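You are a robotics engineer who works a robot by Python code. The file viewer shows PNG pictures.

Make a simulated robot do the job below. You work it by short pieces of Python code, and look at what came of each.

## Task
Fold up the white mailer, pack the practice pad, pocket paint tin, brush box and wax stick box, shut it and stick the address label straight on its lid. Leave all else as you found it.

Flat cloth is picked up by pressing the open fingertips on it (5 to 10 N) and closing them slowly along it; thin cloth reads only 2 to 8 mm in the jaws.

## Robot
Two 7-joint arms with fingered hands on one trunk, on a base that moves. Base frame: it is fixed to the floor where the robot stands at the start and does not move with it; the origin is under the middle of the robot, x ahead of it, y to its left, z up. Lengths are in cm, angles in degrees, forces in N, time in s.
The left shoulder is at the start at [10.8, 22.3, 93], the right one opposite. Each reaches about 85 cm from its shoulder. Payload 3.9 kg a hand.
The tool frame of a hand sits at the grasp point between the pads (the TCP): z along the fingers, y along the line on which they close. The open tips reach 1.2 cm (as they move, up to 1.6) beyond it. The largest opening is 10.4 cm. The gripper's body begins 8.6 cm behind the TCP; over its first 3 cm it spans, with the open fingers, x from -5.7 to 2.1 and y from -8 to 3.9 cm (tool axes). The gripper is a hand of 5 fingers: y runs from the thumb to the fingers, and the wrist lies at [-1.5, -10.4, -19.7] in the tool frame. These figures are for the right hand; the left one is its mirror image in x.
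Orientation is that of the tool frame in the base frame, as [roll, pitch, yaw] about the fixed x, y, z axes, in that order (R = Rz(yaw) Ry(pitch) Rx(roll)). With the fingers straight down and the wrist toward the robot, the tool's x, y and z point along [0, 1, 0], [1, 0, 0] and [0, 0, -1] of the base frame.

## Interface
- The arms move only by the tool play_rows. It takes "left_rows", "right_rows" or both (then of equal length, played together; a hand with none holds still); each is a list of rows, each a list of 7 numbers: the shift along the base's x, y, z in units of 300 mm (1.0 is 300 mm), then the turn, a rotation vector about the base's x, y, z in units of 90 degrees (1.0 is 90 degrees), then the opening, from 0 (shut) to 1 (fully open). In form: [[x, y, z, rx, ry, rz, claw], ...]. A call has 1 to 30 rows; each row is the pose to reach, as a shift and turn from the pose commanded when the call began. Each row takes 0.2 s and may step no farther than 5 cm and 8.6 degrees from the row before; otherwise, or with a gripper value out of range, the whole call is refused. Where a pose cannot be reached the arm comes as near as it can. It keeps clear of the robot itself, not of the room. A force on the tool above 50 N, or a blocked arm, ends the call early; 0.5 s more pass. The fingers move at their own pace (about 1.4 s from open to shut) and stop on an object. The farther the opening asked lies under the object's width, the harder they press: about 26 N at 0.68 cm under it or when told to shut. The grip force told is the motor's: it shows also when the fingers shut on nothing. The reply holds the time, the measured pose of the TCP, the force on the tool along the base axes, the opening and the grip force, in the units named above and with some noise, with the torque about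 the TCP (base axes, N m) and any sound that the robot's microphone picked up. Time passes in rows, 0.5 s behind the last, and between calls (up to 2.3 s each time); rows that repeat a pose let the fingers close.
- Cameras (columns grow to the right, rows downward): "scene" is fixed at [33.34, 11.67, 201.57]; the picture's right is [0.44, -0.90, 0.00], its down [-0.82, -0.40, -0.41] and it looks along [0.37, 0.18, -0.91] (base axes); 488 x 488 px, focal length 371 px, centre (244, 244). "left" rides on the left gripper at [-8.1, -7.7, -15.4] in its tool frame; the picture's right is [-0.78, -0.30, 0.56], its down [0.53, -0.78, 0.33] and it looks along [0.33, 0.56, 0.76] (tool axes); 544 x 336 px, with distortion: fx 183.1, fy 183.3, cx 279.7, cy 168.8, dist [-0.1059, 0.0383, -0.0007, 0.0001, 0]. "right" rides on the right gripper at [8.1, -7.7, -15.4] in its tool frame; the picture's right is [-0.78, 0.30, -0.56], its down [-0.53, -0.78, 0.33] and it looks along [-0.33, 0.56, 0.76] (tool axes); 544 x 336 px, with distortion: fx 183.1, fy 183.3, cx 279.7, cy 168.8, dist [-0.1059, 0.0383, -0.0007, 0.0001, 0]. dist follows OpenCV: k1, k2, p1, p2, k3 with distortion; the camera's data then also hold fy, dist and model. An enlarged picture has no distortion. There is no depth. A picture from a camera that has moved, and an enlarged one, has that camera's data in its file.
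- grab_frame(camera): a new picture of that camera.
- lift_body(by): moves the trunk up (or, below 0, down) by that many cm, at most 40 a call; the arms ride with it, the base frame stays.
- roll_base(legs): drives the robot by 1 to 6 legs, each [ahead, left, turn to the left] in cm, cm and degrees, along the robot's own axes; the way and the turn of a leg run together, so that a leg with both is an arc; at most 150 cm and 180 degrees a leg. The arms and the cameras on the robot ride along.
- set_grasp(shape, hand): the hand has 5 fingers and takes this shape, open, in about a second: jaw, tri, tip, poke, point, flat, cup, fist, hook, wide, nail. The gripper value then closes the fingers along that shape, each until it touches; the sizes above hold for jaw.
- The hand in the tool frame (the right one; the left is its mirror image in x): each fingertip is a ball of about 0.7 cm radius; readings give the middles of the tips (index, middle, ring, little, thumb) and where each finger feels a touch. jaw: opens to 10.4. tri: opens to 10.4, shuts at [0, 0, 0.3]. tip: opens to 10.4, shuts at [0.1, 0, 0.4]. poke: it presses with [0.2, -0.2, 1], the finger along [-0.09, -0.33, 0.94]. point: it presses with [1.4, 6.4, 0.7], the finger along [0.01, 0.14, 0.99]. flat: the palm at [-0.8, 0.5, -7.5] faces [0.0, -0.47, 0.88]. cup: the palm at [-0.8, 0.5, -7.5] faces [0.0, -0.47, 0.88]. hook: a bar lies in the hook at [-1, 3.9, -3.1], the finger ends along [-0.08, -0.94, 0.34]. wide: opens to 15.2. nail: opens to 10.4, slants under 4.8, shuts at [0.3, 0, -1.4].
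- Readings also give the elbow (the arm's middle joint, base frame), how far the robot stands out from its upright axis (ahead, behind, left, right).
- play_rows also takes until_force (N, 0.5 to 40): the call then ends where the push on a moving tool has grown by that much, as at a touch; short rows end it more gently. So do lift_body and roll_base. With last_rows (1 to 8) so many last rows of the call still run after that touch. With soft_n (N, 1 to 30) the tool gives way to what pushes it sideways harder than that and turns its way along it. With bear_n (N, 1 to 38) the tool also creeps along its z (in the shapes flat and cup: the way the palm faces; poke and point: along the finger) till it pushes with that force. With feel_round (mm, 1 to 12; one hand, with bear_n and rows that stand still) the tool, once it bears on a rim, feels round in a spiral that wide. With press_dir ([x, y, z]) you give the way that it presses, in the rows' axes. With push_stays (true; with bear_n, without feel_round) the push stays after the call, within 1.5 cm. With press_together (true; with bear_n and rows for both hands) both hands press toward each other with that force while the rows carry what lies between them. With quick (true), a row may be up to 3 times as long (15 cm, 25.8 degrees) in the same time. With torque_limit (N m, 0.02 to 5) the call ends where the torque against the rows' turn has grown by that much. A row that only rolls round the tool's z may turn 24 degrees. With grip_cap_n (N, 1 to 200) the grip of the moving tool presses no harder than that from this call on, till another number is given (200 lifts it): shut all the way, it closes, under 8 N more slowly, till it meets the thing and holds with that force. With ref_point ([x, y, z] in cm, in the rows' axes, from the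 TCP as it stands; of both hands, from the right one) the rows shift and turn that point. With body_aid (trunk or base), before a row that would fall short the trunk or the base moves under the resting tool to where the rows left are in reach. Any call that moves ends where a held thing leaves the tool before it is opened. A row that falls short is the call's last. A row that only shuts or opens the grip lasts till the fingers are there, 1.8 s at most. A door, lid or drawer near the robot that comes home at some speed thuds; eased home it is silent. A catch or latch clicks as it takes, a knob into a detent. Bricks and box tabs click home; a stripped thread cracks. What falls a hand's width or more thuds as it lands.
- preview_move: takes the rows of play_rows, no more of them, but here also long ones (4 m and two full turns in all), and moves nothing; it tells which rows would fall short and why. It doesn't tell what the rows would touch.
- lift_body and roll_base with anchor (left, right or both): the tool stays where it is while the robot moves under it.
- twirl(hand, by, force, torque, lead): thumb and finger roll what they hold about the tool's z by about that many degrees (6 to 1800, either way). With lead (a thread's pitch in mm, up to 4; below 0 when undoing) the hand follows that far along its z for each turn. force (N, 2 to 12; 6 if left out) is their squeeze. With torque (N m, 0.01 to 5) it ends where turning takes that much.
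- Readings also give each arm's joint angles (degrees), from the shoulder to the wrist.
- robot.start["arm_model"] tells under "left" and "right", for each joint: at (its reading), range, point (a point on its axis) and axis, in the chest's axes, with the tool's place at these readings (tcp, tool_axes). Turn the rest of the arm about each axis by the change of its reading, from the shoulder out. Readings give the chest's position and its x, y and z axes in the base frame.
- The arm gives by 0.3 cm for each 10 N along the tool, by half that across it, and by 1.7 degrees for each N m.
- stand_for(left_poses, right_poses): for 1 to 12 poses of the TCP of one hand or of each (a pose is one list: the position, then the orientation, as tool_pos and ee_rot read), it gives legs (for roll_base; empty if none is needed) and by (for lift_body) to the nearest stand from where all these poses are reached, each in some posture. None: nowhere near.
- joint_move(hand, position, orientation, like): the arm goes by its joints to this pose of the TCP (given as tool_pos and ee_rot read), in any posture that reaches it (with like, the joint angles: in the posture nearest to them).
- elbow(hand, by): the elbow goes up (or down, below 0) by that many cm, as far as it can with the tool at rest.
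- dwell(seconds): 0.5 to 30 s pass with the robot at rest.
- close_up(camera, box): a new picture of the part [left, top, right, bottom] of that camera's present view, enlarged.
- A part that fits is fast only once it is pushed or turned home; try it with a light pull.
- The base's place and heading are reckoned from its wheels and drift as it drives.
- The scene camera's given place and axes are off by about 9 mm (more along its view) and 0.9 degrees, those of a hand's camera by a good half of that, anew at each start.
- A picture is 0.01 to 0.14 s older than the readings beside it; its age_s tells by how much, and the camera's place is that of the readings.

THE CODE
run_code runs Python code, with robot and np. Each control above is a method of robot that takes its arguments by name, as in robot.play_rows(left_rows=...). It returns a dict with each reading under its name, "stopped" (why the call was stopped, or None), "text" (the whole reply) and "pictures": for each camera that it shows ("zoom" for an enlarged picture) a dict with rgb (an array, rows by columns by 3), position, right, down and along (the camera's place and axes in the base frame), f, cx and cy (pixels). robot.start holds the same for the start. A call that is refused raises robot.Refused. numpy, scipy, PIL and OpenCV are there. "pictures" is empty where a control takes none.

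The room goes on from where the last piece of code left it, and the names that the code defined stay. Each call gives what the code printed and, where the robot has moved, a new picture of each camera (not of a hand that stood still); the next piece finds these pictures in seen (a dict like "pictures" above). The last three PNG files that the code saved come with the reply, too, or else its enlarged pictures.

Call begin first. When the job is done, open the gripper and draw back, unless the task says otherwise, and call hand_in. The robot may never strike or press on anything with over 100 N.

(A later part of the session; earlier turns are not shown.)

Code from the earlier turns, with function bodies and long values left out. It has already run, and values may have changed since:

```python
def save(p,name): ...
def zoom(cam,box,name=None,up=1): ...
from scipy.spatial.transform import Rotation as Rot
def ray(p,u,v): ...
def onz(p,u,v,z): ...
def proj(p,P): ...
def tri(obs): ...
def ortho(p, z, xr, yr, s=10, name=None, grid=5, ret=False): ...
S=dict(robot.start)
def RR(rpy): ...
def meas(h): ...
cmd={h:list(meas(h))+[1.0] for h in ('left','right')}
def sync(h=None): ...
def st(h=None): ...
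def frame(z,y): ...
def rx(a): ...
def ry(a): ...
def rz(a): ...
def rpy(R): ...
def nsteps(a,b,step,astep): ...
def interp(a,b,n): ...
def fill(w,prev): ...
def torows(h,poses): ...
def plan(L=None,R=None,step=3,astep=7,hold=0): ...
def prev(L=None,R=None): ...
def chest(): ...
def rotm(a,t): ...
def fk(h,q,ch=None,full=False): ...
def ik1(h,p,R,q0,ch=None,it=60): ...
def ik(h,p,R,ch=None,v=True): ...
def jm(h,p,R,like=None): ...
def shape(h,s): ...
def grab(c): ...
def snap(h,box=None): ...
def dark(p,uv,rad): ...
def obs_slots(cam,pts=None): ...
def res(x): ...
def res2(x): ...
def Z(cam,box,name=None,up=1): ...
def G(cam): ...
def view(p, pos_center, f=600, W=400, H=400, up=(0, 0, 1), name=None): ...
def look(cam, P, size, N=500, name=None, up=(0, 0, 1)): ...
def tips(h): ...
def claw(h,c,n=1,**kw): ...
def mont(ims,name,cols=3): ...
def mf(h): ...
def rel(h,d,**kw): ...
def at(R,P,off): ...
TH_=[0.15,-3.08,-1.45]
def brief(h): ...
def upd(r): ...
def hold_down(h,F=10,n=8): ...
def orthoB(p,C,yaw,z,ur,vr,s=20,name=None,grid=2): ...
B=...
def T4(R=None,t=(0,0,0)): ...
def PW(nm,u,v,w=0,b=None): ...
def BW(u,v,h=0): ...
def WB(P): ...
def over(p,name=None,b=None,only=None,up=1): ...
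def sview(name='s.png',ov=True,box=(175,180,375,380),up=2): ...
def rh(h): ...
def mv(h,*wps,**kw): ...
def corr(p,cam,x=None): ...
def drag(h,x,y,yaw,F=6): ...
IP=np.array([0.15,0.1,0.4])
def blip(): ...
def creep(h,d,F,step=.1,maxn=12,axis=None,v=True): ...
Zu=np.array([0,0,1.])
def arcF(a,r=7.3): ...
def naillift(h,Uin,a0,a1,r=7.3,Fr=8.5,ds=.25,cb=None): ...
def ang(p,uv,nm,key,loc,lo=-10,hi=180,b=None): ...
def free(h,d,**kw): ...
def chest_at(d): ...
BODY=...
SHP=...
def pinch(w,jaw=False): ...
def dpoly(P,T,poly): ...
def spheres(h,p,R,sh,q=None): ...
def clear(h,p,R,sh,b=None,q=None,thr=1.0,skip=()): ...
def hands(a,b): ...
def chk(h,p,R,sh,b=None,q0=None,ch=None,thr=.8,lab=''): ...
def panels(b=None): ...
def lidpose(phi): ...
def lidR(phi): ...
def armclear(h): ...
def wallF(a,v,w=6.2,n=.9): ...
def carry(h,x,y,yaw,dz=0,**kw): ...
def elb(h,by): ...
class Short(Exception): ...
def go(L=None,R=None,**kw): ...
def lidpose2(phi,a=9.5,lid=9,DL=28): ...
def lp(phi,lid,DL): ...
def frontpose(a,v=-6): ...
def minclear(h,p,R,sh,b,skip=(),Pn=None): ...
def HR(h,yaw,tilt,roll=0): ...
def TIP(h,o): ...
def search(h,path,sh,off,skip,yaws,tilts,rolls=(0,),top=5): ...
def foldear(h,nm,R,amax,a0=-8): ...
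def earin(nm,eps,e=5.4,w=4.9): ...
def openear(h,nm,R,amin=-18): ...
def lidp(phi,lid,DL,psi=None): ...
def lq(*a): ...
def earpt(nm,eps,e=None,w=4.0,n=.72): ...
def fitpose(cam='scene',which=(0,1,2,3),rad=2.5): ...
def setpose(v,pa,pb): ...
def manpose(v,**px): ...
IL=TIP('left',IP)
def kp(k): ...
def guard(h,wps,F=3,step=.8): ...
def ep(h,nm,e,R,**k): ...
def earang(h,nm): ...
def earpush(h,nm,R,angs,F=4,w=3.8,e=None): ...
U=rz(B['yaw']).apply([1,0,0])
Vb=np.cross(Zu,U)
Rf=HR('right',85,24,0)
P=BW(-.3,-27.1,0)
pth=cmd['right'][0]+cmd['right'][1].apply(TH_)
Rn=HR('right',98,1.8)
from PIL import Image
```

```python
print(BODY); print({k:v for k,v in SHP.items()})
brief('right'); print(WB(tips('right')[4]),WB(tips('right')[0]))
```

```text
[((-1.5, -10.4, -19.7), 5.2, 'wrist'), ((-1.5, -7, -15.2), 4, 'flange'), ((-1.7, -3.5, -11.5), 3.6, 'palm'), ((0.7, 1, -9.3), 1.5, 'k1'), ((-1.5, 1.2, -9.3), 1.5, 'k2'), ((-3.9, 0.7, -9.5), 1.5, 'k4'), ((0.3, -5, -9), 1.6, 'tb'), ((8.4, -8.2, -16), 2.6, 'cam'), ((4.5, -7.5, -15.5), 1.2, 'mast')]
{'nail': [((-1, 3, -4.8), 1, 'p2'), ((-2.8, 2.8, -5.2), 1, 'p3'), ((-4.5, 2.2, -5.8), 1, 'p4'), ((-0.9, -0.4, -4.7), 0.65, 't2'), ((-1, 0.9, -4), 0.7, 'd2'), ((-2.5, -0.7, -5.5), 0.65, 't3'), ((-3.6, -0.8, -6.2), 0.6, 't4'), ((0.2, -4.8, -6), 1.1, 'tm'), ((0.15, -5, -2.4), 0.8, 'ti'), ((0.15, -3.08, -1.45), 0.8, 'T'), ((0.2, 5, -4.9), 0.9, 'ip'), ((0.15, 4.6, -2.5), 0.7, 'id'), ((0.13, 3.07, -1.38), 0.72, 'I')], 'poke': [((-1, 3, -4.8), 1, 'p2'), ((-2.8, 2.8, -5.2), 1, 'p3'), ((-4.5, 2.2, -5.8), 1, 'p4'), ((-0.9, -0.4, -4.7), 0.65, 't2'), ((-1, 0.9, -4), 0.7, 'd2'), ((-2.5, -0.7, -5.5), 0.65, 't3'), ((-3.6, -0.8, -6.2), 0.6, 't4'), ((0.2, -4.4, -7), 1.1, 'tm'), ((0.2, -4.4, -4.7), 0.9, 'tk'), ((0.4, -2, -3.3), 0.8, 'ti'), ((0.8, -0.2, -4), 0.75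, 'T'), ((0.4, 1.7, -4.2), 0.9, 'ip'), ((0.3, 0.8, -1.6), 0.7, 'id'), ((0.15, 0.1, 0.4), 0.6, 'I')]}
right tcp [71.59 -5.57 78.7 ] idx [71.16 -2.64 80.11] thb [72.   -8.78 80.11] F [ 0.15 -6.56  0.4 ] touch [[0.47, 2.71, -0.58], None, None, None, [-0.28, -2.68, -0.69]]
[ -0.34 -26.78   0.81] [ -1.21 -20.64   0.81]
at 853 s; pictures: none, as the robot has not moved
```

```python
Rb=rz(B['yaw']);U=Rb.apply([1,0,0]);Vb=Rb.apply([0,1,0])
def rotU(a): return Rot.from_rotvec(U*np.radians(a))
p0,R0,c0=cmd['right'];p0=p0.copy()
Hc=BW(0,-18.55,-0.13)
wps=[]
for a in (2,5,9):
    wps.append((Hc+rotU(-a).apply(p0-Hc),rotU(-a)*R0,c0))
p9,R9,_=wps[-1]
def arcS(a,r): return Vb*r*(1-np.cos(np.radians(a)))+Zu*r*np.sin(np.radians(a))
for a,r in ((14,7.3),(20,7.3),(28,7.3),(37,7.25),(47,7.2),(58,7.15),(70,7.1)):
    wps.append((p9+arcS(a,r)-arcS(9,7.3),R9,c0))
b=dict(B);b['IR']=35;b['TR']=35
chk('right',wps[-1][0],R9,'nail',b)
r=mv('right',*wps,hold=3)
brief('right');brief('left')
```

```text
right [71.7 -0.6 85. ] [ 85  34 -77  67 107 -82 -68] err 0.0 m 33 [(-0.3, 'T', 'IR')]
  > left_mean force: [0.45, -1.01, 19.63] | left_still pressing with: 20 | left_touch: [[-0.71, -0.59, 0.8], -, -, -, -] | right_mean force: [-0.56, -2.82, 3.52] | right_touch: [-, -, -, -, [-0.31, -2.49, -0.71]] | right joints allow a turn about the tool's z of: [230.0, -100.0]
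right p [71.55, -0.74, 85.17] r [-172.4, -1.2, -172.2] F [-1.2, -2.2, 3.1] w 4.62 g 0.0 j [86, 36, -78, 68, 108, -82, -67]
right tcp [71.55 -0.74 85.17] idx [71.04  2.49 86.14] thb [71.9  -3.61 87.07] F [-0.56 -2.82  3.52] touch [None, None, None, None, [-0.31, -2.49, -0.71]]
left tcp [72.6  19.39 80.18] idx [71.92 19.9  79.99] thb [71.39 20.44 84.04] F [ 0.45 -1.01 19.63] touch [[-0.71, -0.59, 0.8], None, None, None, None]
at 856 s; pictures: scene, right
```

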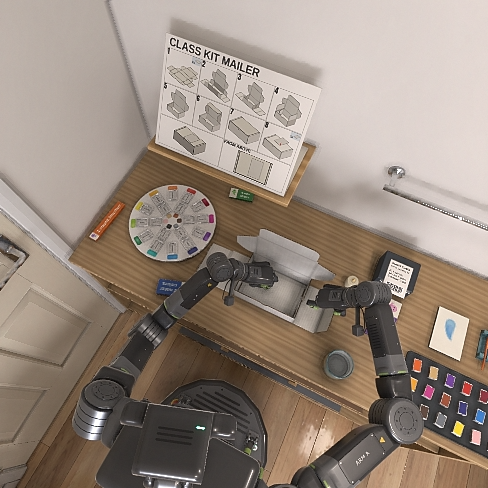

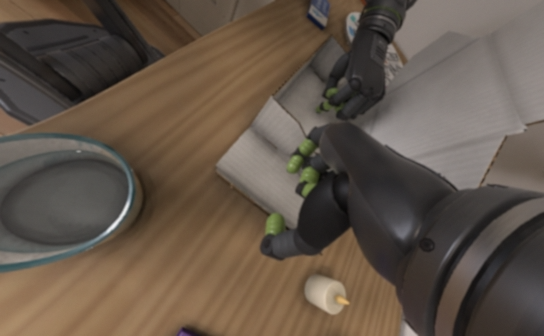

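```python
b=dict(B);b['IR']=35;b['TR']=35
v=look('right',BW(0,-18,3),26,700);over(v,'a.png',b,only=['SR','TR','IR','FR','KR'])
v=look('scene',BW(0,-14,3),36,700,up=(1,0,0));over(v,'b.png',b,only=['SR','TR','IR','base'])
v=look('left',BW(0,-16,4),30,700);over(v,'c.png',b,only=['SR','TR','IR'])
```

```text
at 856 s; pictures: a.png, b.png, c.png
```

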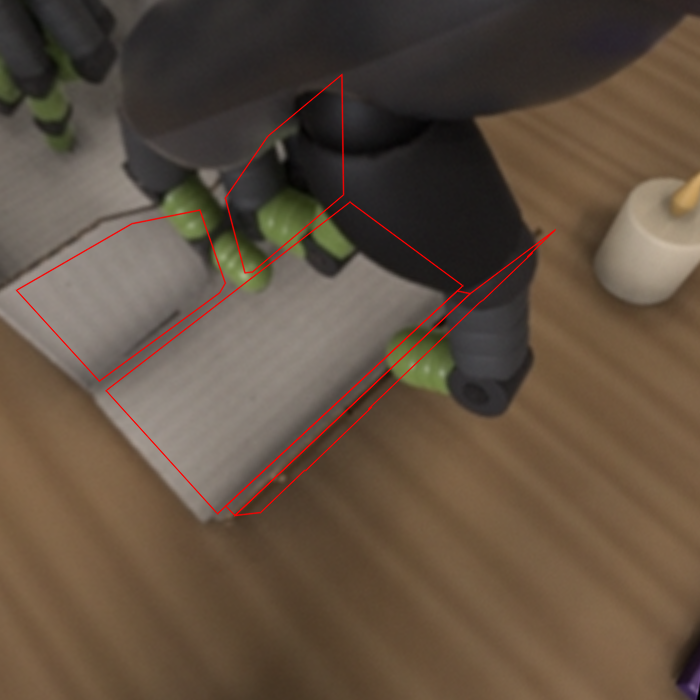

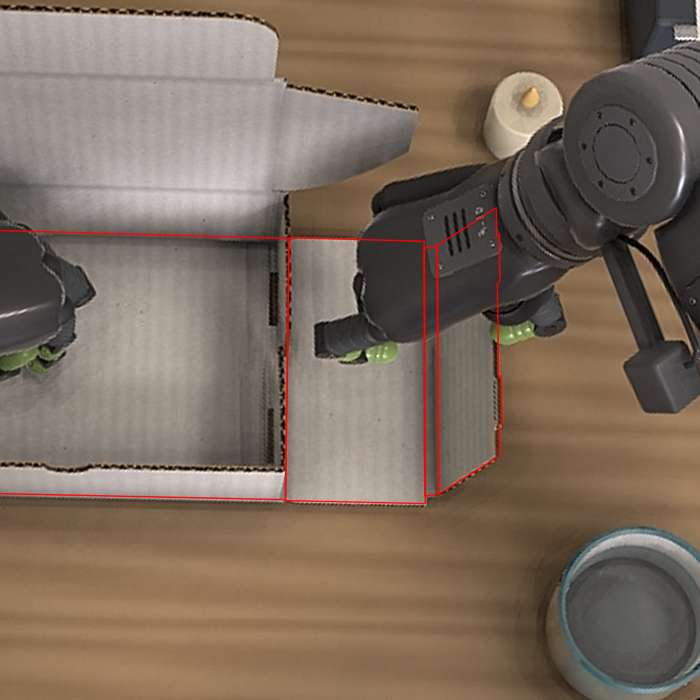

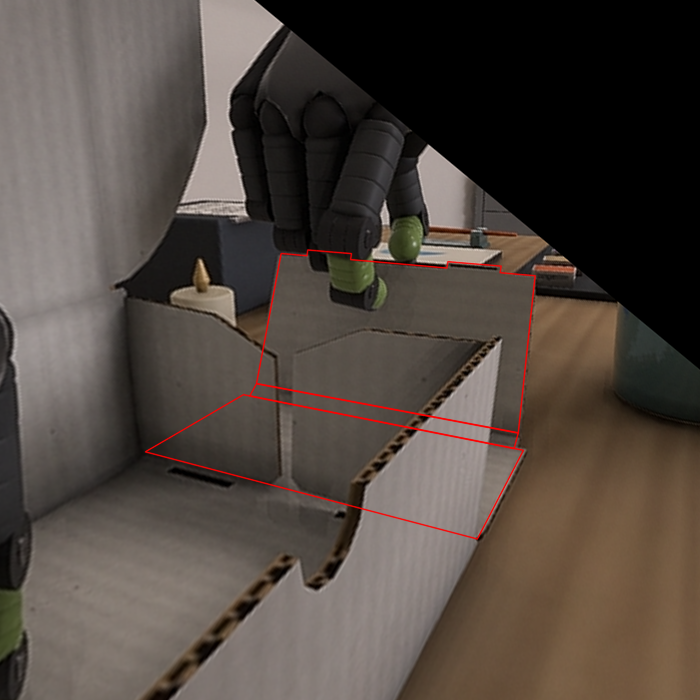

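```python
wps=[(p9+arcS(a,r)-arcS(9,7.3),R9,c0) for a,r in ((62,7.3),(54,7.5),(47,7.8),(45,8.6),(45,9.6))]
r=mv('right',*wps,hold=2)
brief('right')
b=dict(B);b['IR']=19;b['TR']=19
v=look('right',BW(0,-20,3),26,600);over(v,'a.png',b,only=['SR','TR','IR'])
v=look('scene',BW(0,-14,3),36,600,up=(1,0,0));over(v,'b.png',b,only=['SR','TR','IR','base'])
v=look('left',BW(0,-18,4),30,600);over(v,'c.png',b,only=['SR','TR','IR'])
```

```text
> left_mean force: [-0.41, -0.7, 20.36] | left_still pressing with: 20 | left_touch: [[-0.71, -0.61, 0.8], -, -, -, -] | right_mean force: [-0.37, -0.07, -0.29] | right joints allow a turn about the tool's z of: [230.0, -100.0]
right p [71.44, -2.47, 85.11] r [-172.7, -1.4, -172.0] F [0.4, -0.2, -0.1] w 4.68 g 0.0 j [86, 38, -79, 68, 109, -82, -69]
right tcp [71.44 -2.47 85.11] idx [70.92  0.75 86.1 ] thb [71.81 -5.35 87.  ] F [-0.37 -0.07 -0.29] touch None
at 857 s; pictures: scene, right, a.png, b.png, c.png
```

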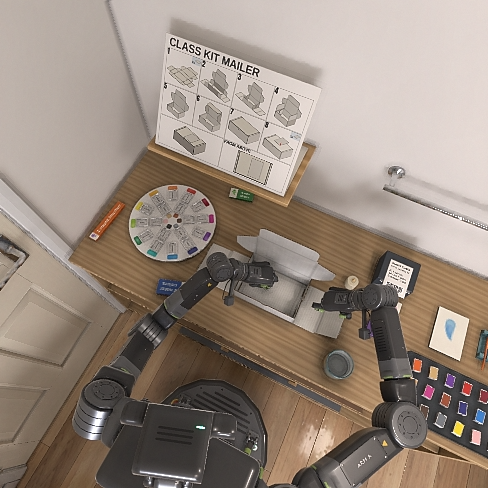

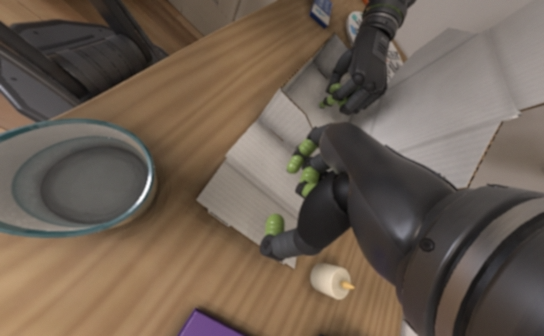

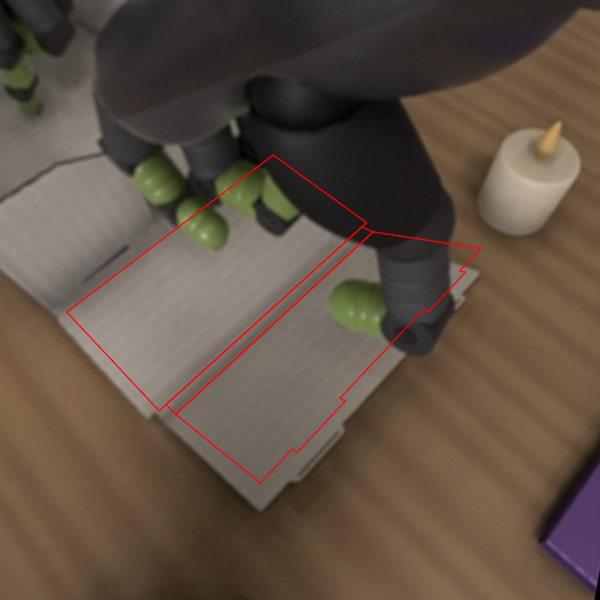

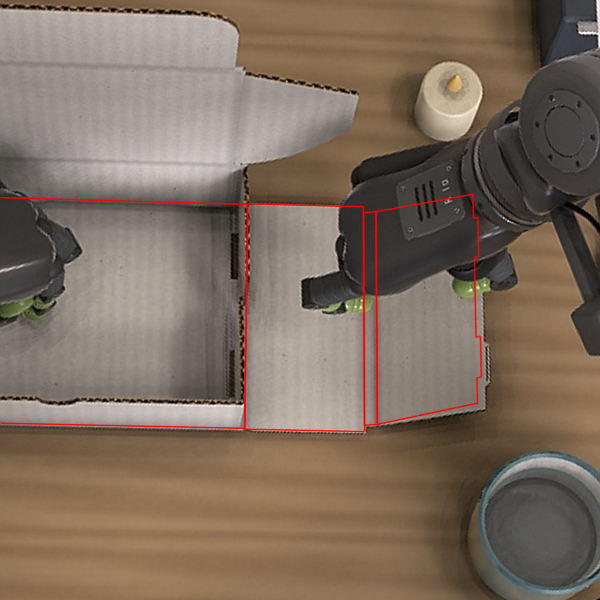

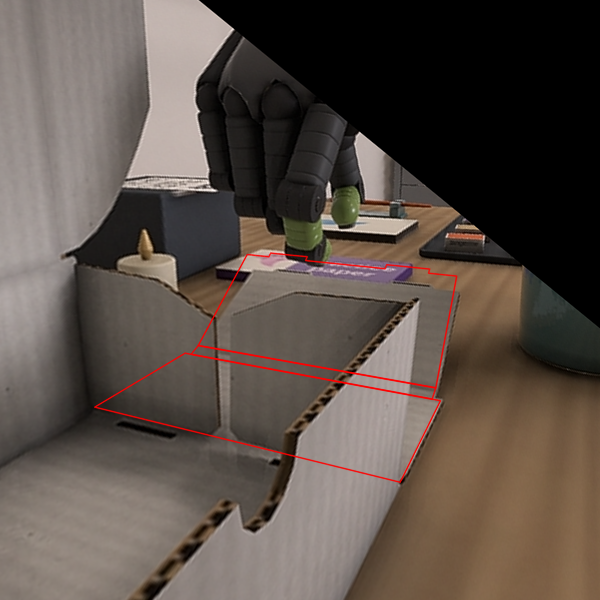

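```python
B['TR']=B['IR']=14
def flap(Sd,rho,r,off=0.9,side=-1,u=-1.0):
    a=np.radians([Sd,Sd+rho/2,Sd+rho]);L=np.array([7.25,.8,r])
    v=10.9+(L*np.cos(a)).sum()+off*np.sin(a[2]);z=-.13+(L*np.sin(a)).sum()-off*np.cos(a[2])
    return BW(u,side*v,z)
def bs(Sd,rho,sd='R',b=None):
    b=dict(b or B);b['S'+sd]=Sd;b['T'+sd]=b['I'+sd]=rho/2;return b
for v_ in (4.5,5.5):
  for u_ in (0,1):
    for y,t in((62,17),(50,17),(35,17),(75,17)):
        R=HR('left',y,t);p=at(R,BW(u_,v_,0.6),IL)
        print(u_,v_,y,t,clear('left',p,R,'poke',thr=1.2,skip=[('I','base'),('I','table')])[:3])
print(SHP['nail'][-6:])
```

```text
0 4.5 62 17 [(-0.8, 'tm', 'FL'), (-0.2, 'tb', 'FL'), (0.0, 'tk', 'FL')]
0 4.5 50 17 [(-0.3, 'tb', 'FL'), (-0.1, 'tm', 'FL'), (0.3, 'I', 'table')]
0 4.5 35 17 [(-0.3, 'tb', 'F'), (0.3, 'I', 'table'), (0.5, 'palm', 'FL')]
0 4.5 75 17 [(-0.9, 'tm', 'FL'), (-0.4, 'tk', 'FL'), (0.3, 'I', 'table')]
1 4.5 62 17 [(-0.7, 'tm', 'FL'), (-0.1, 'tb', 'FL'), (0.1, 'tk', 'FL')]
1 4.5 50 17 [(-0.3, 'tb', 'FL'), (-0.0, 'tm', 'FL'), (0.3, 'I', 'table')]
1 4.5 35 17 [(0.3, 'I', 'table'), (0.5, 'tb', 'F'), (0.5, 'tb', 'FL')]
1 4.5 75 17 [(-0.4, 'tk', 'FL'), (-0.4, 'tm', 'FL'), (0.1, 'tk', 'KL')]
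0 5.5 62 17 [(-1.0, 'tk', 'FL'), (-0.7, 'tm', 'FL'), (0.3, 'I', 'table')]
0 5.5 50 17 [(-1.1, 'tm', 'FL'), (-0.3, 'tk', 'FL'), (-0.2, 'tb', 'FL')]
0 5.5 35 17 [(-0.3, 'tb', 'F'), (-0.2, 'tb', 'FL'), (0.2, 'tm', 'FL')]
0 5.5 75 17 [(-0.7, 'tk', 'FL'), (-0.1, 'tm', 'FL'), (0.3, 'I', 'table')]
1 5.5 62 17 [(-0.9, 'tk', 'FL'), (-0.7, 'tm', 'FL'), (0.1, 't4', 'KL')]
1 5.5 50 17 [(-1.0, 'tm', 'FL'), (-0.3, 'tk', 'FL'), (-0.2, 'tb', 'FL')]
1 5.5 35 17 [(-0.2, 'tb', 'FL'), (0.2, 'tm', 'FL'), (0.3, 'I', 'table')]
1 5.5 75 17 [(-0.7, 'tk', 'FL'), (0.1, 'tk', 'KL'), (0.1, 'tm', 'FL')]
[((0.2, -4.8, -6), 1.1, 'tm'), ((0.15, -5, -2.4), 0.8, 'ti'), ((0.15, -3.08, -1.45), 0.8, 'T'), ((0.2, 5, -4.9), 0.9, 'ip'), ((0.15, 4.6, -2.5), 0.7, 'id'), ((0.13, 3.07, -1.38), 0.72, 'I')]
at 857 s; pictures: none, as the robot has not moved
```

```python
pl,Rl=meas('left')
path=[(0,28,5.7,12),(5,38,5.6,12),(15,48,5.5,12),(30,52,5.4,12),(50,55,5.3,12),(70,58,5.2,14),(88,60,5.2,16),(90,75,5.0,16),(90,90,5.0,16)]
q=None
for Sd,rho,r_,t in path:
    R=HR('right',90,t);p=at(R,flap(Sd,rho,r_,u=-1),TH_)
    q=chk('right',p,R,'nail',bs(Sd,rho),q0=q,lab=str((Sd,rho)),thr=1.0);print('    ',WB(flap(Sd,rho,r_)),hands((pl,Rl,'poke'),(p,R,'nail')))
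for P in (BW(-1,-27.5,7),BW(-1,-27.5,1.5),BW(-1,-25,1.5)):
    R=HR('right',90,12);chk('right',at(R,P,TH_),R,'nail')
```

```text
(0, 28) right [71.5 -3.1 80.5] [ 68  40 -59  64 113 -77 -77] err 0.0 m 38 [(-0.0, 'T', 'IR'), (0.7, 'ti', 'IR')]
     [ -1.   -24.38   1.94] (16.1, 'p2', 'ip')
(5, 38) right [71.5 -2.2 82.5] [ 67  40 -54  66 110 -80 -74] err 0.0 m 35 [(-0.0, 'T', 'IR')]
     [ -1.   -23.56   3.99] (15.4, 'p2', 'id')
(15, 48) right [71.5 -0.5 85.3] [ 69  39 -53  69 109 -80 -69] err 0.0 m 35 [(-0.0, 'T', 'IR')]
     [ -1.   -21.82   6.74] (14.0, 'p2', 'id')
(30, 52) right [71.5  2.1 87.9] [ 72  37 -53  71 108 -80 -64] err 0.0 m 35 [(-0.0, 'T', 'IR')]
     [ -1.   -19.27   9.38] (12.4, 'p2', 'id')
(50, 55) right [71.6  6.1 90.1] [ 74  34 -55  73 106 -79 -58] err 0.0 m 36 [(-0.0, 'T', 'IR')]
     [ -1.   -15.23  11.56] (9.3, 'k1', 'id')
(70, 58) right [71.6 10.6 90.8] [ 74  29 -54  73 105 -76 -54] err 0.0 m 39 [(-0.0, 'T', 'IR')]
     [ -1.   -10.76  12.12] (5.8, 'k1', 'id')
(88, 60) right [71.6 14.5 90.1] [ 73  25 -53  73 102 -73 -53] err 0.0 m 42 [(-0.0, 'T', 'IR')]
     [-1.   -6.84 11.34] (2.5, 'k1', 'I')
(90, 75) right [71.6 15.5 88.7] [ 71  23 -53  72 101 -72 -54] err 0.0 m 43 [(-0.0, 'T', 'IR'), (0.9, 'ti', 'IR')]
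     [-1.   -5.82  9.92] (0.8, 'k1', 'I')
(90, 90) right [71.6 16.  87.3] [ 70  22 -53  71 100 -72 -54] err 0.0 m 43 [(-0.0, 'T', 'IR'), (0.3, 'ti', 'IR')]
     [-1.   -5.33  8.59] (-0.2, 'k1', 'id')
 right [71.5 -6.2 85.5] [ 73  44 -59  64 116 -82 -76] err 0.0 m 33 []
 right [71.5 -6.2 80. ] [ 68  42 -58  60 114 -80 -82] err 0.0 m 35 [(0.3, 'I', 'IR')]
 right [71.5 -3.7 80. ] [ 67  41 -58  63 113 -78 -79] err 0.0 m 37 [(0.6, 'T', 'IR')]
at 857 s; pictures: none, as the robot has not moved
```

```python
R=HR('right',90,14)
mv('right',(at(R,BW(-1,-27.6,7.5),TH_),R),v=False)
ok=guard('right',[(at(R,BW(-1,-27.3,1.7),TH_),R),(at(R,BW(-1,-25.2,1.6),TH_),R)],F=3)
if ok:
    wps=[]
    for Sd,rho,r_,t in [(0,28,5.7,14),(5,38,5.6,14),(15,48,5.5,14),(30,52,5.4,14),(50,55,5.3,14)]:
        R=HR('right',90,t);wps.append((at(R,flap(Sd,rho,r_),TH_),R))
    ok=guard('right',wps,F=8)
b=bs(50,55)
v=look('right',BW(0,-14,6),26,600);over(v,'a.png',b,only=['SR','TR','IR'])
v=look('scene',BW(0,-10,3),36,600,up=(1,0,0));over(v,'b.png',b,only=['SR','TR','IR','base'])
v=look('left',BW(0,-14,6),30,600);over(v,'c.png',b,only=['SR','TR','IR'])
```

```text
right tcp [71.21 -4.02 80.07] idx [71.13 -1.33 82.16] thb [71.11 -7.41 80.79] F [-0.4 -0.5 -0.9] touch None
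right tcp [71.32  5.96 90.09] idx [71.24  8.65 92.18] thb [71.28  2.6  90.78] F [-0.5 -0.9  0.6] touch [None, None, None, None, [-0.29, -2.54, -0.54]]
at 869 s; pictures: scene, right, a.png, b.png, c.png
```

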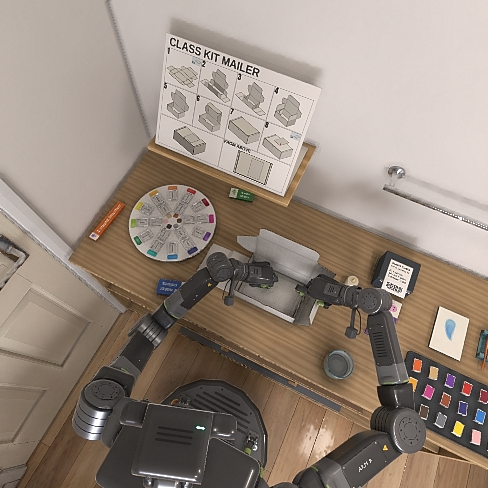

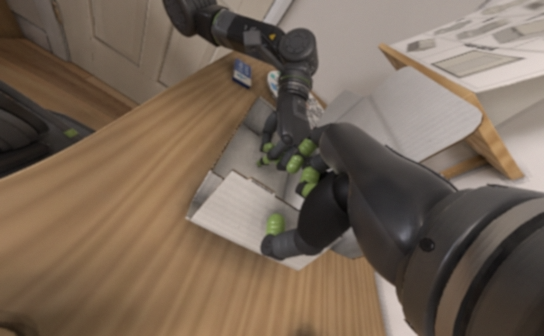

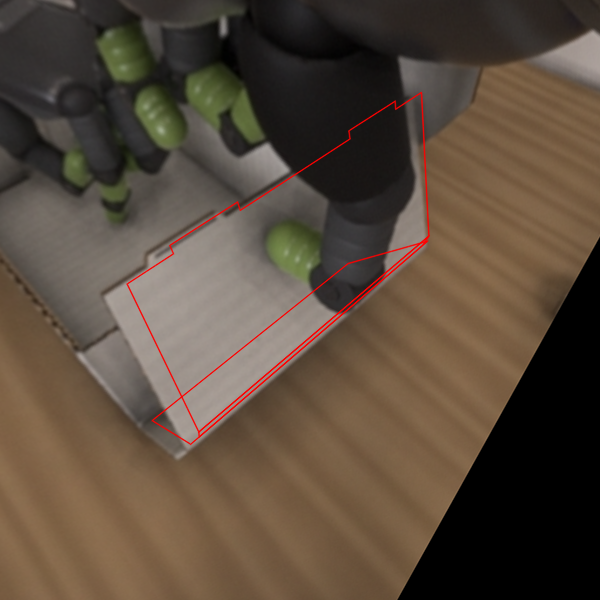

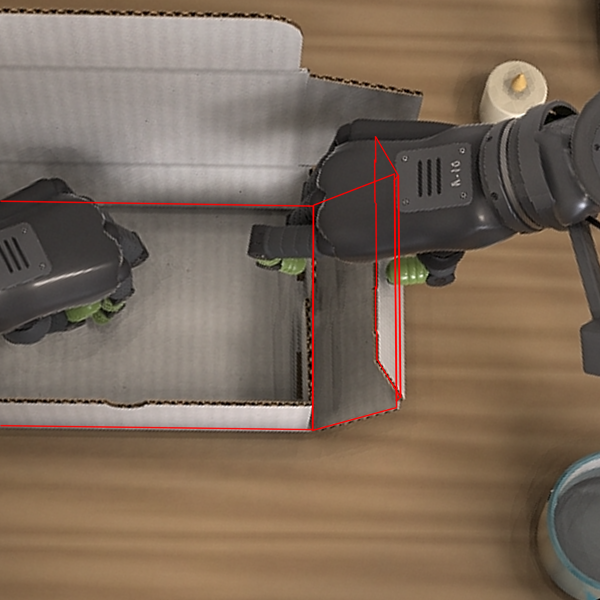

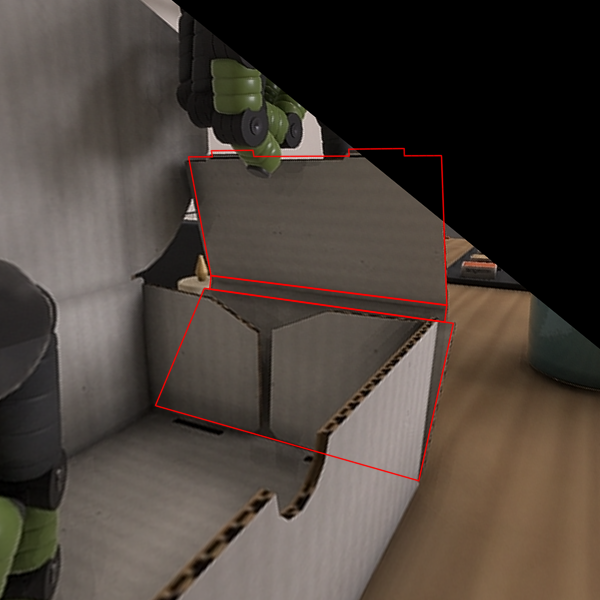

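```python
wps=[]
for Sd,rho,r_,t in [(70,56,5.2,16),(88,58,5.2,20),(90,66,5.0,24)]:
    R=HR('right',90,t);wps.append((at(R,flap(Sd,rho,r_),TH_),R));print(hands((pl,Rl,'poke'),(wps[-1][0],R,'nail')))
ok=guard('right',wps,F=5)
b=bs(90,66)
v=look('right',BW(0,-10,6),26,600);over(v,'a.png',b,only=['SR','TR','IR'])
v=look('scene',BW(0,-8,3),36,600,up=(1,0,0));over(v,'b.png',b,only=['SR','TR','IR','base'])
v=look('left',BW(0,-9,6),24,600);over(v,'c.png',b,only=['SR','TR','IR'])
```

```text
(6.3, 'k1', 'id')
(3.0, 'k1', 'I')
(2.3, 'k1', 'I')
right tcp [71.58 15.13 89.87] idx [71.49 17.42 92.39] thb [71.51 11.57 89.79] F [-0.1 -1.6  1.5] touch [None, None, None, None, [-0.31, -2.59, -0.62]]
at 873 s; pictures: scene, right, a.png, b.png, c.png
```

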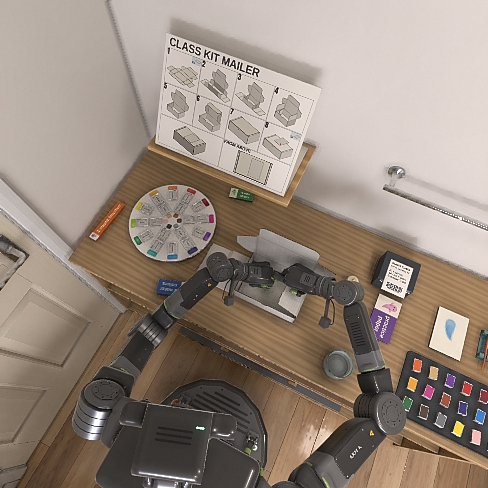

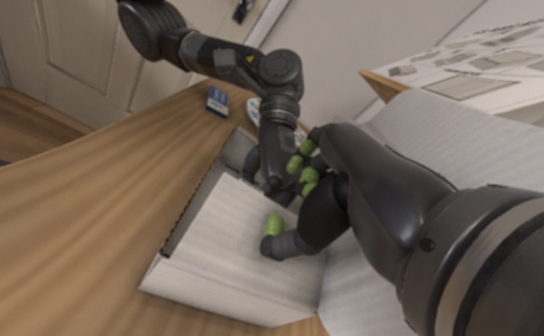

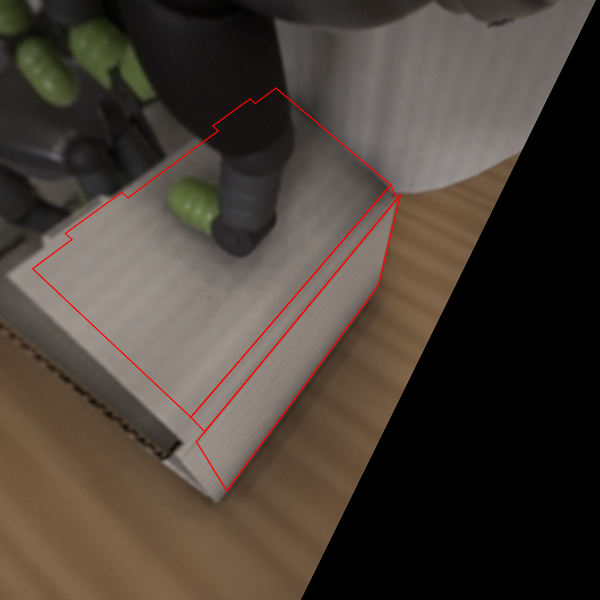

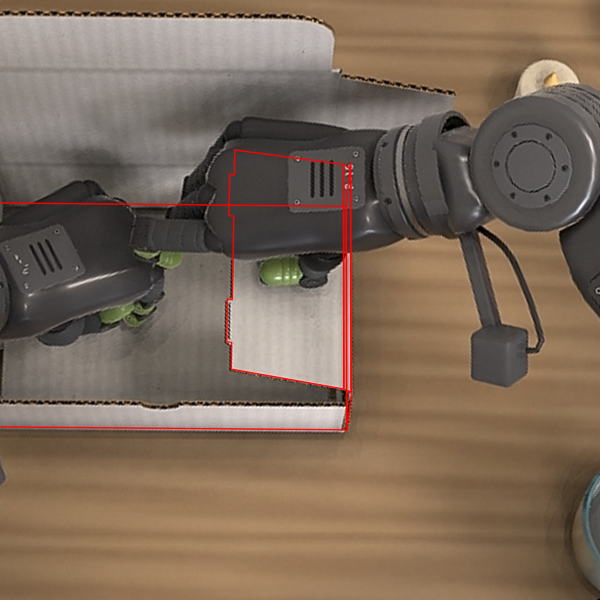

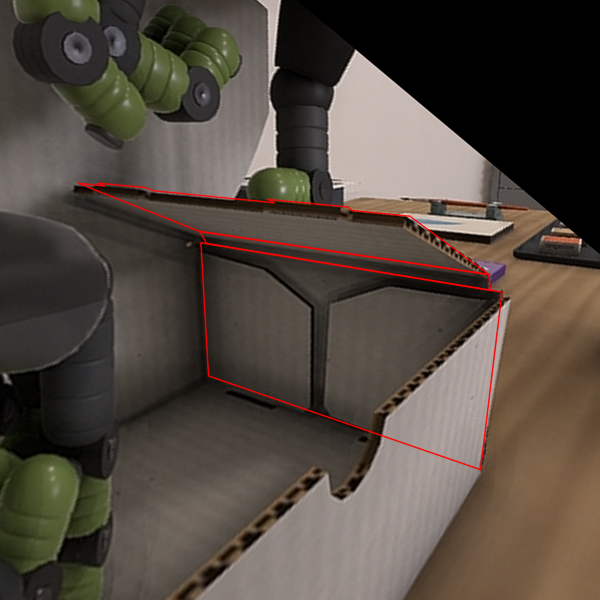

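```python
wps=[]
for Sd,rho,r_,t in [(82,52,5.2,20),(68,42,5.3,18),(52,35,5.4,16),(40,35,5.4,16)]:
    R=HR('right',90,t);wps.append((at(R,flap(Sd,rho,r_),TH_),R))
mv('right',*wps,step=1.5,hold=1,v=False);brief('right')
R=HR('right',90,16)
mv('right',(at(R,BW(-1,-22,17),TH_),R),v=False)
b=bs(62,30)
v=look('right',BW(0,-13,6),26,600);over(v,'a.png',b,only=['SR','TR','IR'])
v=look('scene',BW(0,-8,3),36,600,up=(1,0,0));over(v,'b.png',b,only=['SR','TR','IR','base'])
v=look('left',BW(0,-11,6),24,600);over(v,'c.png',b,only=['SR','TR','IR'])
```

```text
right tcp [71.33  2.2  88.94] idx [71.25  4.81 91.13] thb [71.27 -1.18 89.46] F [ 0.   0.7 -0.2] touch None
at 877 s; pictures: scene, right, a.png, b.png, c.png
```

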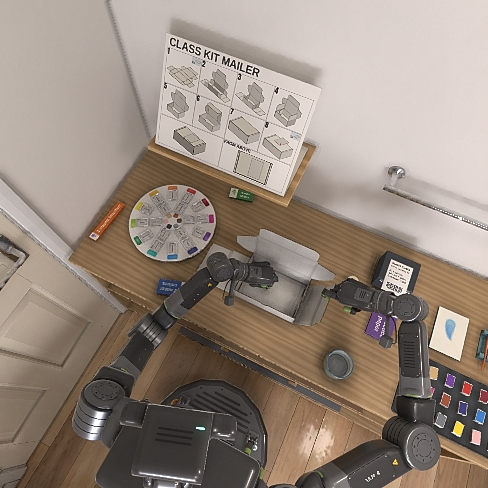

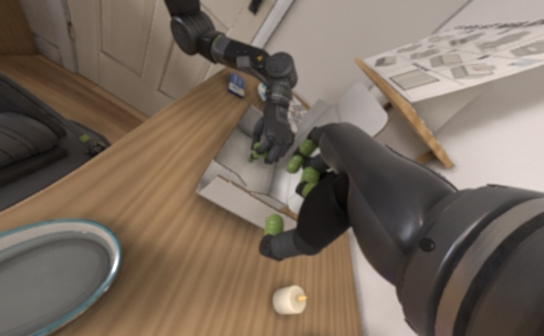

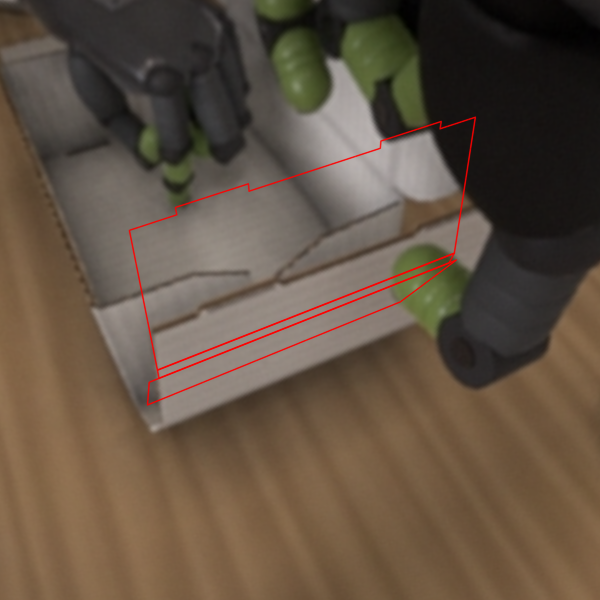

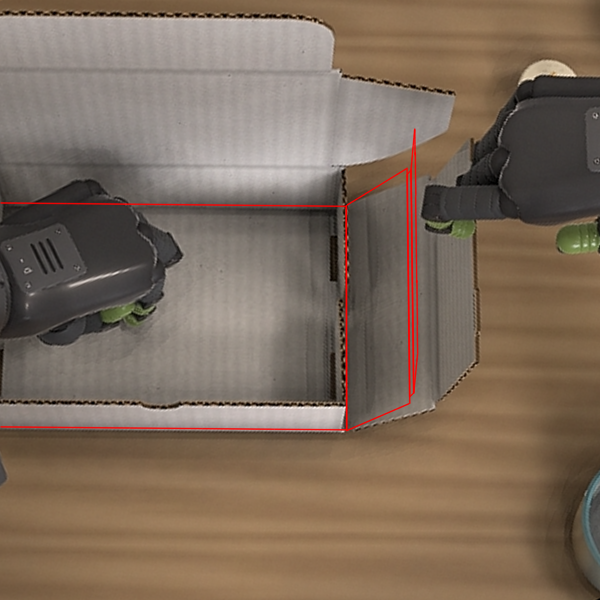

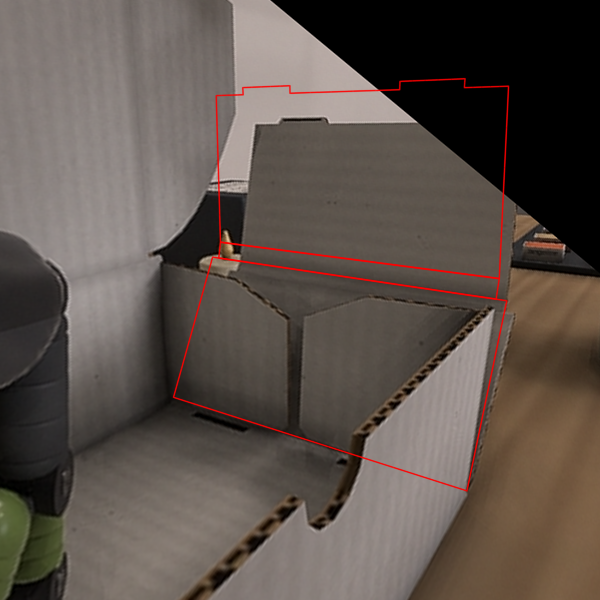

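```python
B['SR']=47;B['TR']=B['IR']=14
R=HR('right',90,20)
mv('right',(BW(-.6,-25,17),R),v=False)
shape('right','jaw');claw('right',0.58,2);print(S['right_fingertips'],S['right_width'])
def jawpose(h,Sd,rho,r_,vth,t,u=-.6,c=None):
    s=-1 if h=='right' else 1
    Pf=flap(Sd,rho,r_,.85,s,u);R=HR(h,90,t)
    if c is None: c=((vth-abs(WB(Pf)[1]))/np.cos(np.radians(t))-1.5)/10.4
    return at(R,Pf,[0,.7+5.2*c,.35]),R,float(c)
path1=[(47,28,5.3,None,20,.58),(55,45,5.3,None,20,.58),(70,54,5.3,None,20,.58),(88,58,5.3,None,20,.58),(90,75,5.3,None,20,.58),(90,90,5.3,12.5,20,None),(90,102,5.3,12.0,17,None)]
path2=[(90,115,5.3,11.9,13,None),(90,130,5.2,11.85,9,None),(90,145,5.0,11.85,5,None),(90,160,4.6,11.85,2,None)]
q=None
for Sd,rho,r_,vt,t,c in path1+path2:
    p,R,c=jawpose('right',Sd,rho,r_,vt,t,c=c);sh=pinch(c*10.4,True)
    q=chk('right',p,R,sh,bs(Sd,rho),q0=q,lab=str((Sd,rho,round(c,2))),thr=.7);print('     ',hands((pl,Rl,'poke'),(p,R,sh)))
```

```text
right jaw [[0.61, 5.61, 0.39], [-1.16, 5.06, 0.35], [-2.8, 5.57, 0.04], [-4.28, 4.6, -1.38], [0.1, -5.79, 0.15]] 9.14 None
[[0.62, 3.7, 0.43], [-1.02, 3.84, 0.37], [-2.7, 3.8, -0.01], [-4.25, 4.03, -1.2], [0.0, -3.76, 0.24]] 6.12
(47, 28, 0.58) right [71.8 -4.  89.1] [ 71  42 -51  64 118 -84 -75] err 0.0 m 31 [(-0.2, 'Lt', 'IR'), (-0.2, 'id', 'IR'), (0.2, 'I', 'IR'), (0.2, 'M', 'IR'), (0.2, 'M', 'IR')]
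      (18.0, 'p2', 'M')
(55, 45, 0.58) right [71.8 -0.8 90.3] [ 69  39 -47  67 114 -84 -69] err 0.0 m 31 [(0.2, 'I', 'IR'), (0.2, 'M', 'IR'), (0.4, 'M', 'IR'), (0.5, 'id', 'IR'), (0.6, 'Lt', 'IR')]
      (15.2, 'p2', 'M')
(70, 54, 0.58) right [71.8  3.4 90.7] [ 69  35 -46  70 111 -81 -64] err 0.0 m 34 [(0.1, 'I', 'IR'), (0.1, 'M', 'IR'), (0.5, 'M', 'IR')]
      (11.6, 'p2', 'M')
(88, 58, 0.58) right [71.8  7.5 89.9] [ 68  31 -47  71 107 -78 -61] err 0.0 m 37 [(0.1, 'I', 'IR'), (0.1, 'M', 'IR'), (0.5, 'M', 'IR')]
      (7.6, 'p2', 'M')
(90, 75, 0.58) right [71.8  8.9 88.3] [ 66  29 -46  71 105 -77 -62] err 0.0 m 38 [(0.1, 'I', 'IR'), (0.1, 'M', 'IR'), (0.5, 'M', 'IR')]
      (5.6, 'p2', 'M')
(90, 90, 0.62) right [71.8  9.2 86.8] [ 65  29 -46  70 104 -76 -63] err 0.0 m 39 [(0.1, 'I', 'IR'), (0.1, 'M', 'IR'), (0.5, 'M', 'IR'), (0.6, 'T', 'SR')]
      (4.6, 'p2', 'M')
(90, 102, 0.57) right [71.8  9.5 85.9] [ 66  28 -48  71 102 -76 -62] err 0.0 m 39 [(0.1, 'I', 'IR'), (0.1, 'M', 'IR'), (0.1, 'T', 'SR'), (0.2, 'T', 'FR'), (0.4, 'M', 'IR'), (0.6, 'T', 'KR')]
      (4.2, 'p2', 'M')
(90, 115, 0.53) right [71.8  9.5 84.9] [ 67  28 -52  71 100 -76 -60] err 0.0 m 39 [(-0.0, 'T', 'SR'), (0.1, 'I', 'IR'), (0.1, 'M', 'IR'), (0.1, 'T', 'FR'), (0.4, 'M', 'IR'), (0.5, 'T', 'KR')]
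      (4.3, 'p2', 'M')
(90, 130, 0.46) right [71.8  9.3 83.9] [ 69  28 -55  71  99 -75 -59] err 0.0 m 40 [(-0.1, 'T', 'SR'), (0.1, 'I', 'IR'), (0.1, 'M', 'IR'), (0.1, 'T', 'FR'), (0.3, 'M', 'IR'), (0.5, 'T', 'KR')]
      (4.2, 'p2', 'Lt')
(90, 145, 0.37) right [71.8  8.8 83.2] [ 71  28 -59  71  98 -75 -57] err 0.0 m 40 [(-0.1, 'T', 'SR'), (0.1, 'I', 'IR'), (0.1, 'M', 'IR'), (0.1, 'T', 'FR'), (0.3, 'M', 'IR'), (0.5, 'T', 'KR')]
      (4.6, 'p2', 'Lt')
(90, 160, 0.25) right [71.8  8.2 82.8] [ 73  29 -62  71  97 -75 -56] err 0.0 m 40 [(-0.1, 'T', 'SR'), (0.1, 'I', 'IR'), (0.1, 'M', 'IR'), (0.1, 'T', 'FR'), (0.2, 'M', 'IR'), (0.5, 'T', 'KR')]
      (5.1, 'p2', 'Lt')
at 881 s; pictures: scene, right
```

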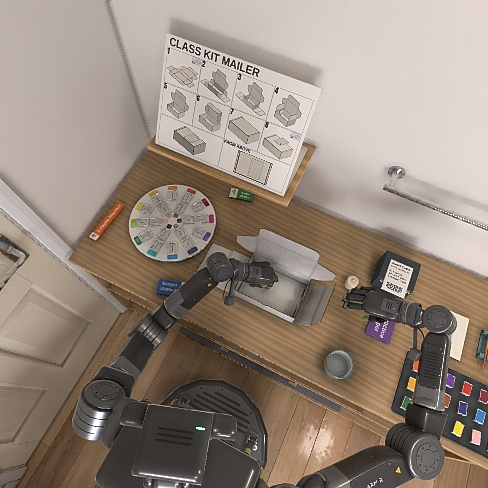

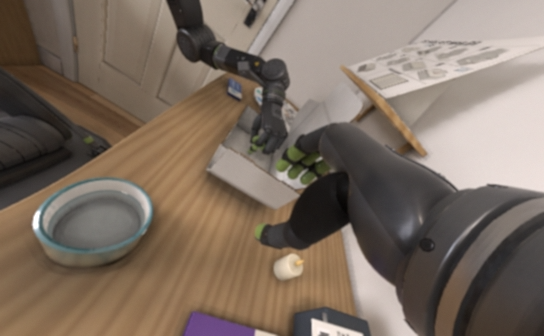

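```python
p,R,c=jawpose('right',47,28,5.3,None,20,c=.58)
mv('right',(p-2.5*Vb+4*Zu,R,c),(p-2.0*Vb,R,c),v=False)
wps=[jawpose('right',Sd,rho,r_,None,t,c=.58) for Sd,rho,r_,vt,t,c in path1]
ok=guard('right',wps,F=5)
b=bs(90,102)
v=look('right',BW(0,-10,6),26,600);over(v,'a.png',b,only=['SR','TR','IR'])
v=look('scene',BW(0,-8,3),30,600,up=(1,0,0));over(v,'b.png',b,only=['SR','TR','IR','base'])
v=look('left',BW(0,-9,5),22,600);over(v,'c.png',b,only=['SR','TR','IR'])
```

```text
right tcp [71.64  9.4  85.97] idx [71.04 13.07 86.64] thb [71.62  5.88 84.64] F [0.8 0.4 2.2] touch [[0.59, 3.43, 1.05], [-1.01, 3.86, 1.14], None, None, None]
at 890 s; pictures: scene, right, a.png, b.png, c.png
```

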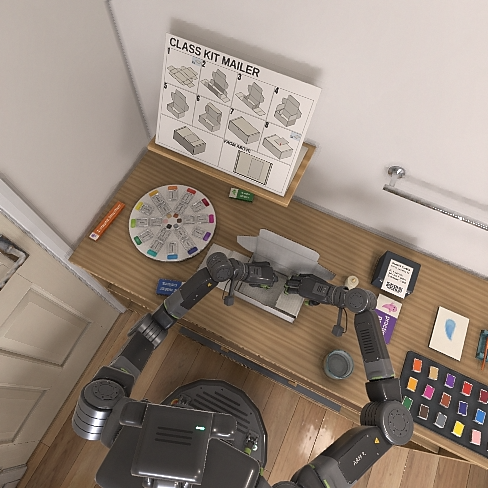

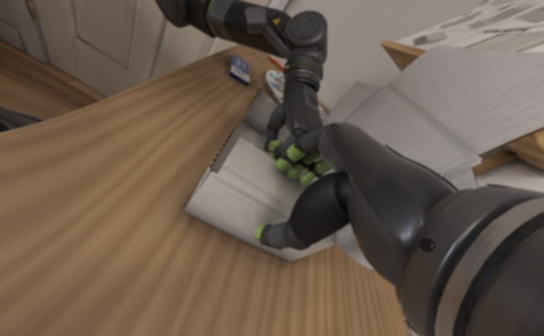

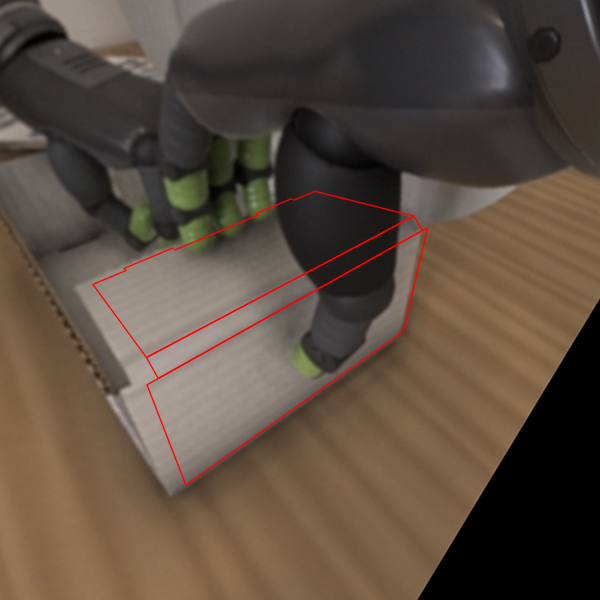

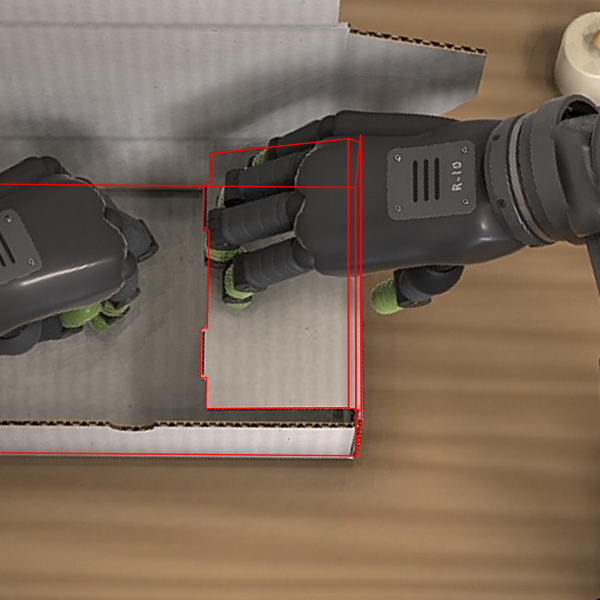

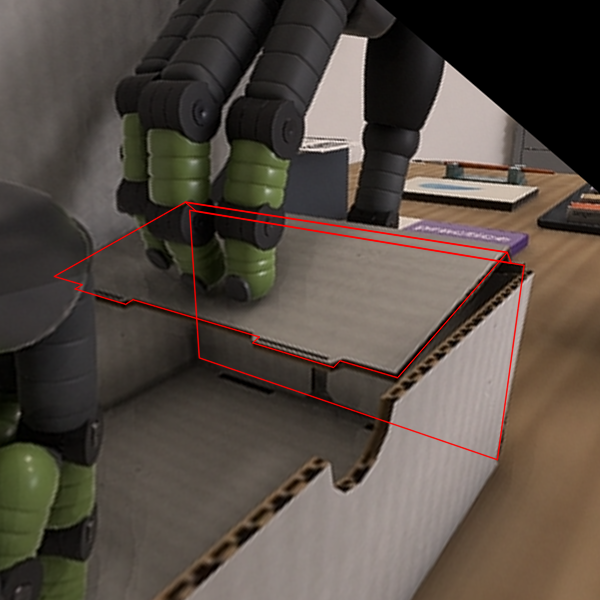

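```python
wps=[jawpose('right',Sd,rho,r_,vt,t) for Sd,rho,r_,vt,t,c in path2]
r=mv('right',*wps,step=1.6,hold=2,until_force=7,grip_cap_n=20);brief('right');print(S['right_gripper_force'])
b=bs(90,160)
v=look('right',BW(0,-10,6),26,600);over(v,'a.png',b,only=['SR','TR','IR'])
v=look('scene',BW(0,-8,3),30,600,up=(1,0,0));over(v,'b.png',b,only=['SR','TR','IR','base'])
v=look('left',BW(0,-9,4),20,600);over(v,'c.png',b,only=['SR','TR','IR'])
```

```text
> left_mean force: [-0.11, -0.68, 19.99] | left_still pressing with: 20 | left_touch: [[-0.68, -0.69, 0.71], -, -, -, -] | right_mean force: [0.27, -2.23, 1.86] | right_touch: [[0.57, 1.18, 0.36], -, -, -, [0.05, -1.02, 0.17]] | right joints allow a turn about the tool's z of: [230.0, -70.0]
right p [71.92, 7.99, 82.76] r [178.3, 0.0, 179.6] F [0.3, -5.1, 1.9] w 2.7 g 14.0 j [82, 32, -80, 72, 110, -66, -58]
right tcp [71.92  7.99 82.76] idx [71.37  9.74 82.53] thb [71.94  6.45 82.71] F [ 0.27 -2.23  1.86] touch [[0.57, 1.18, 0.36], None, None, None, [0.05, -1.02, 0.17]]
14.0
at 893 s; pictures: scene, right, a.png, b.png, c.png
```

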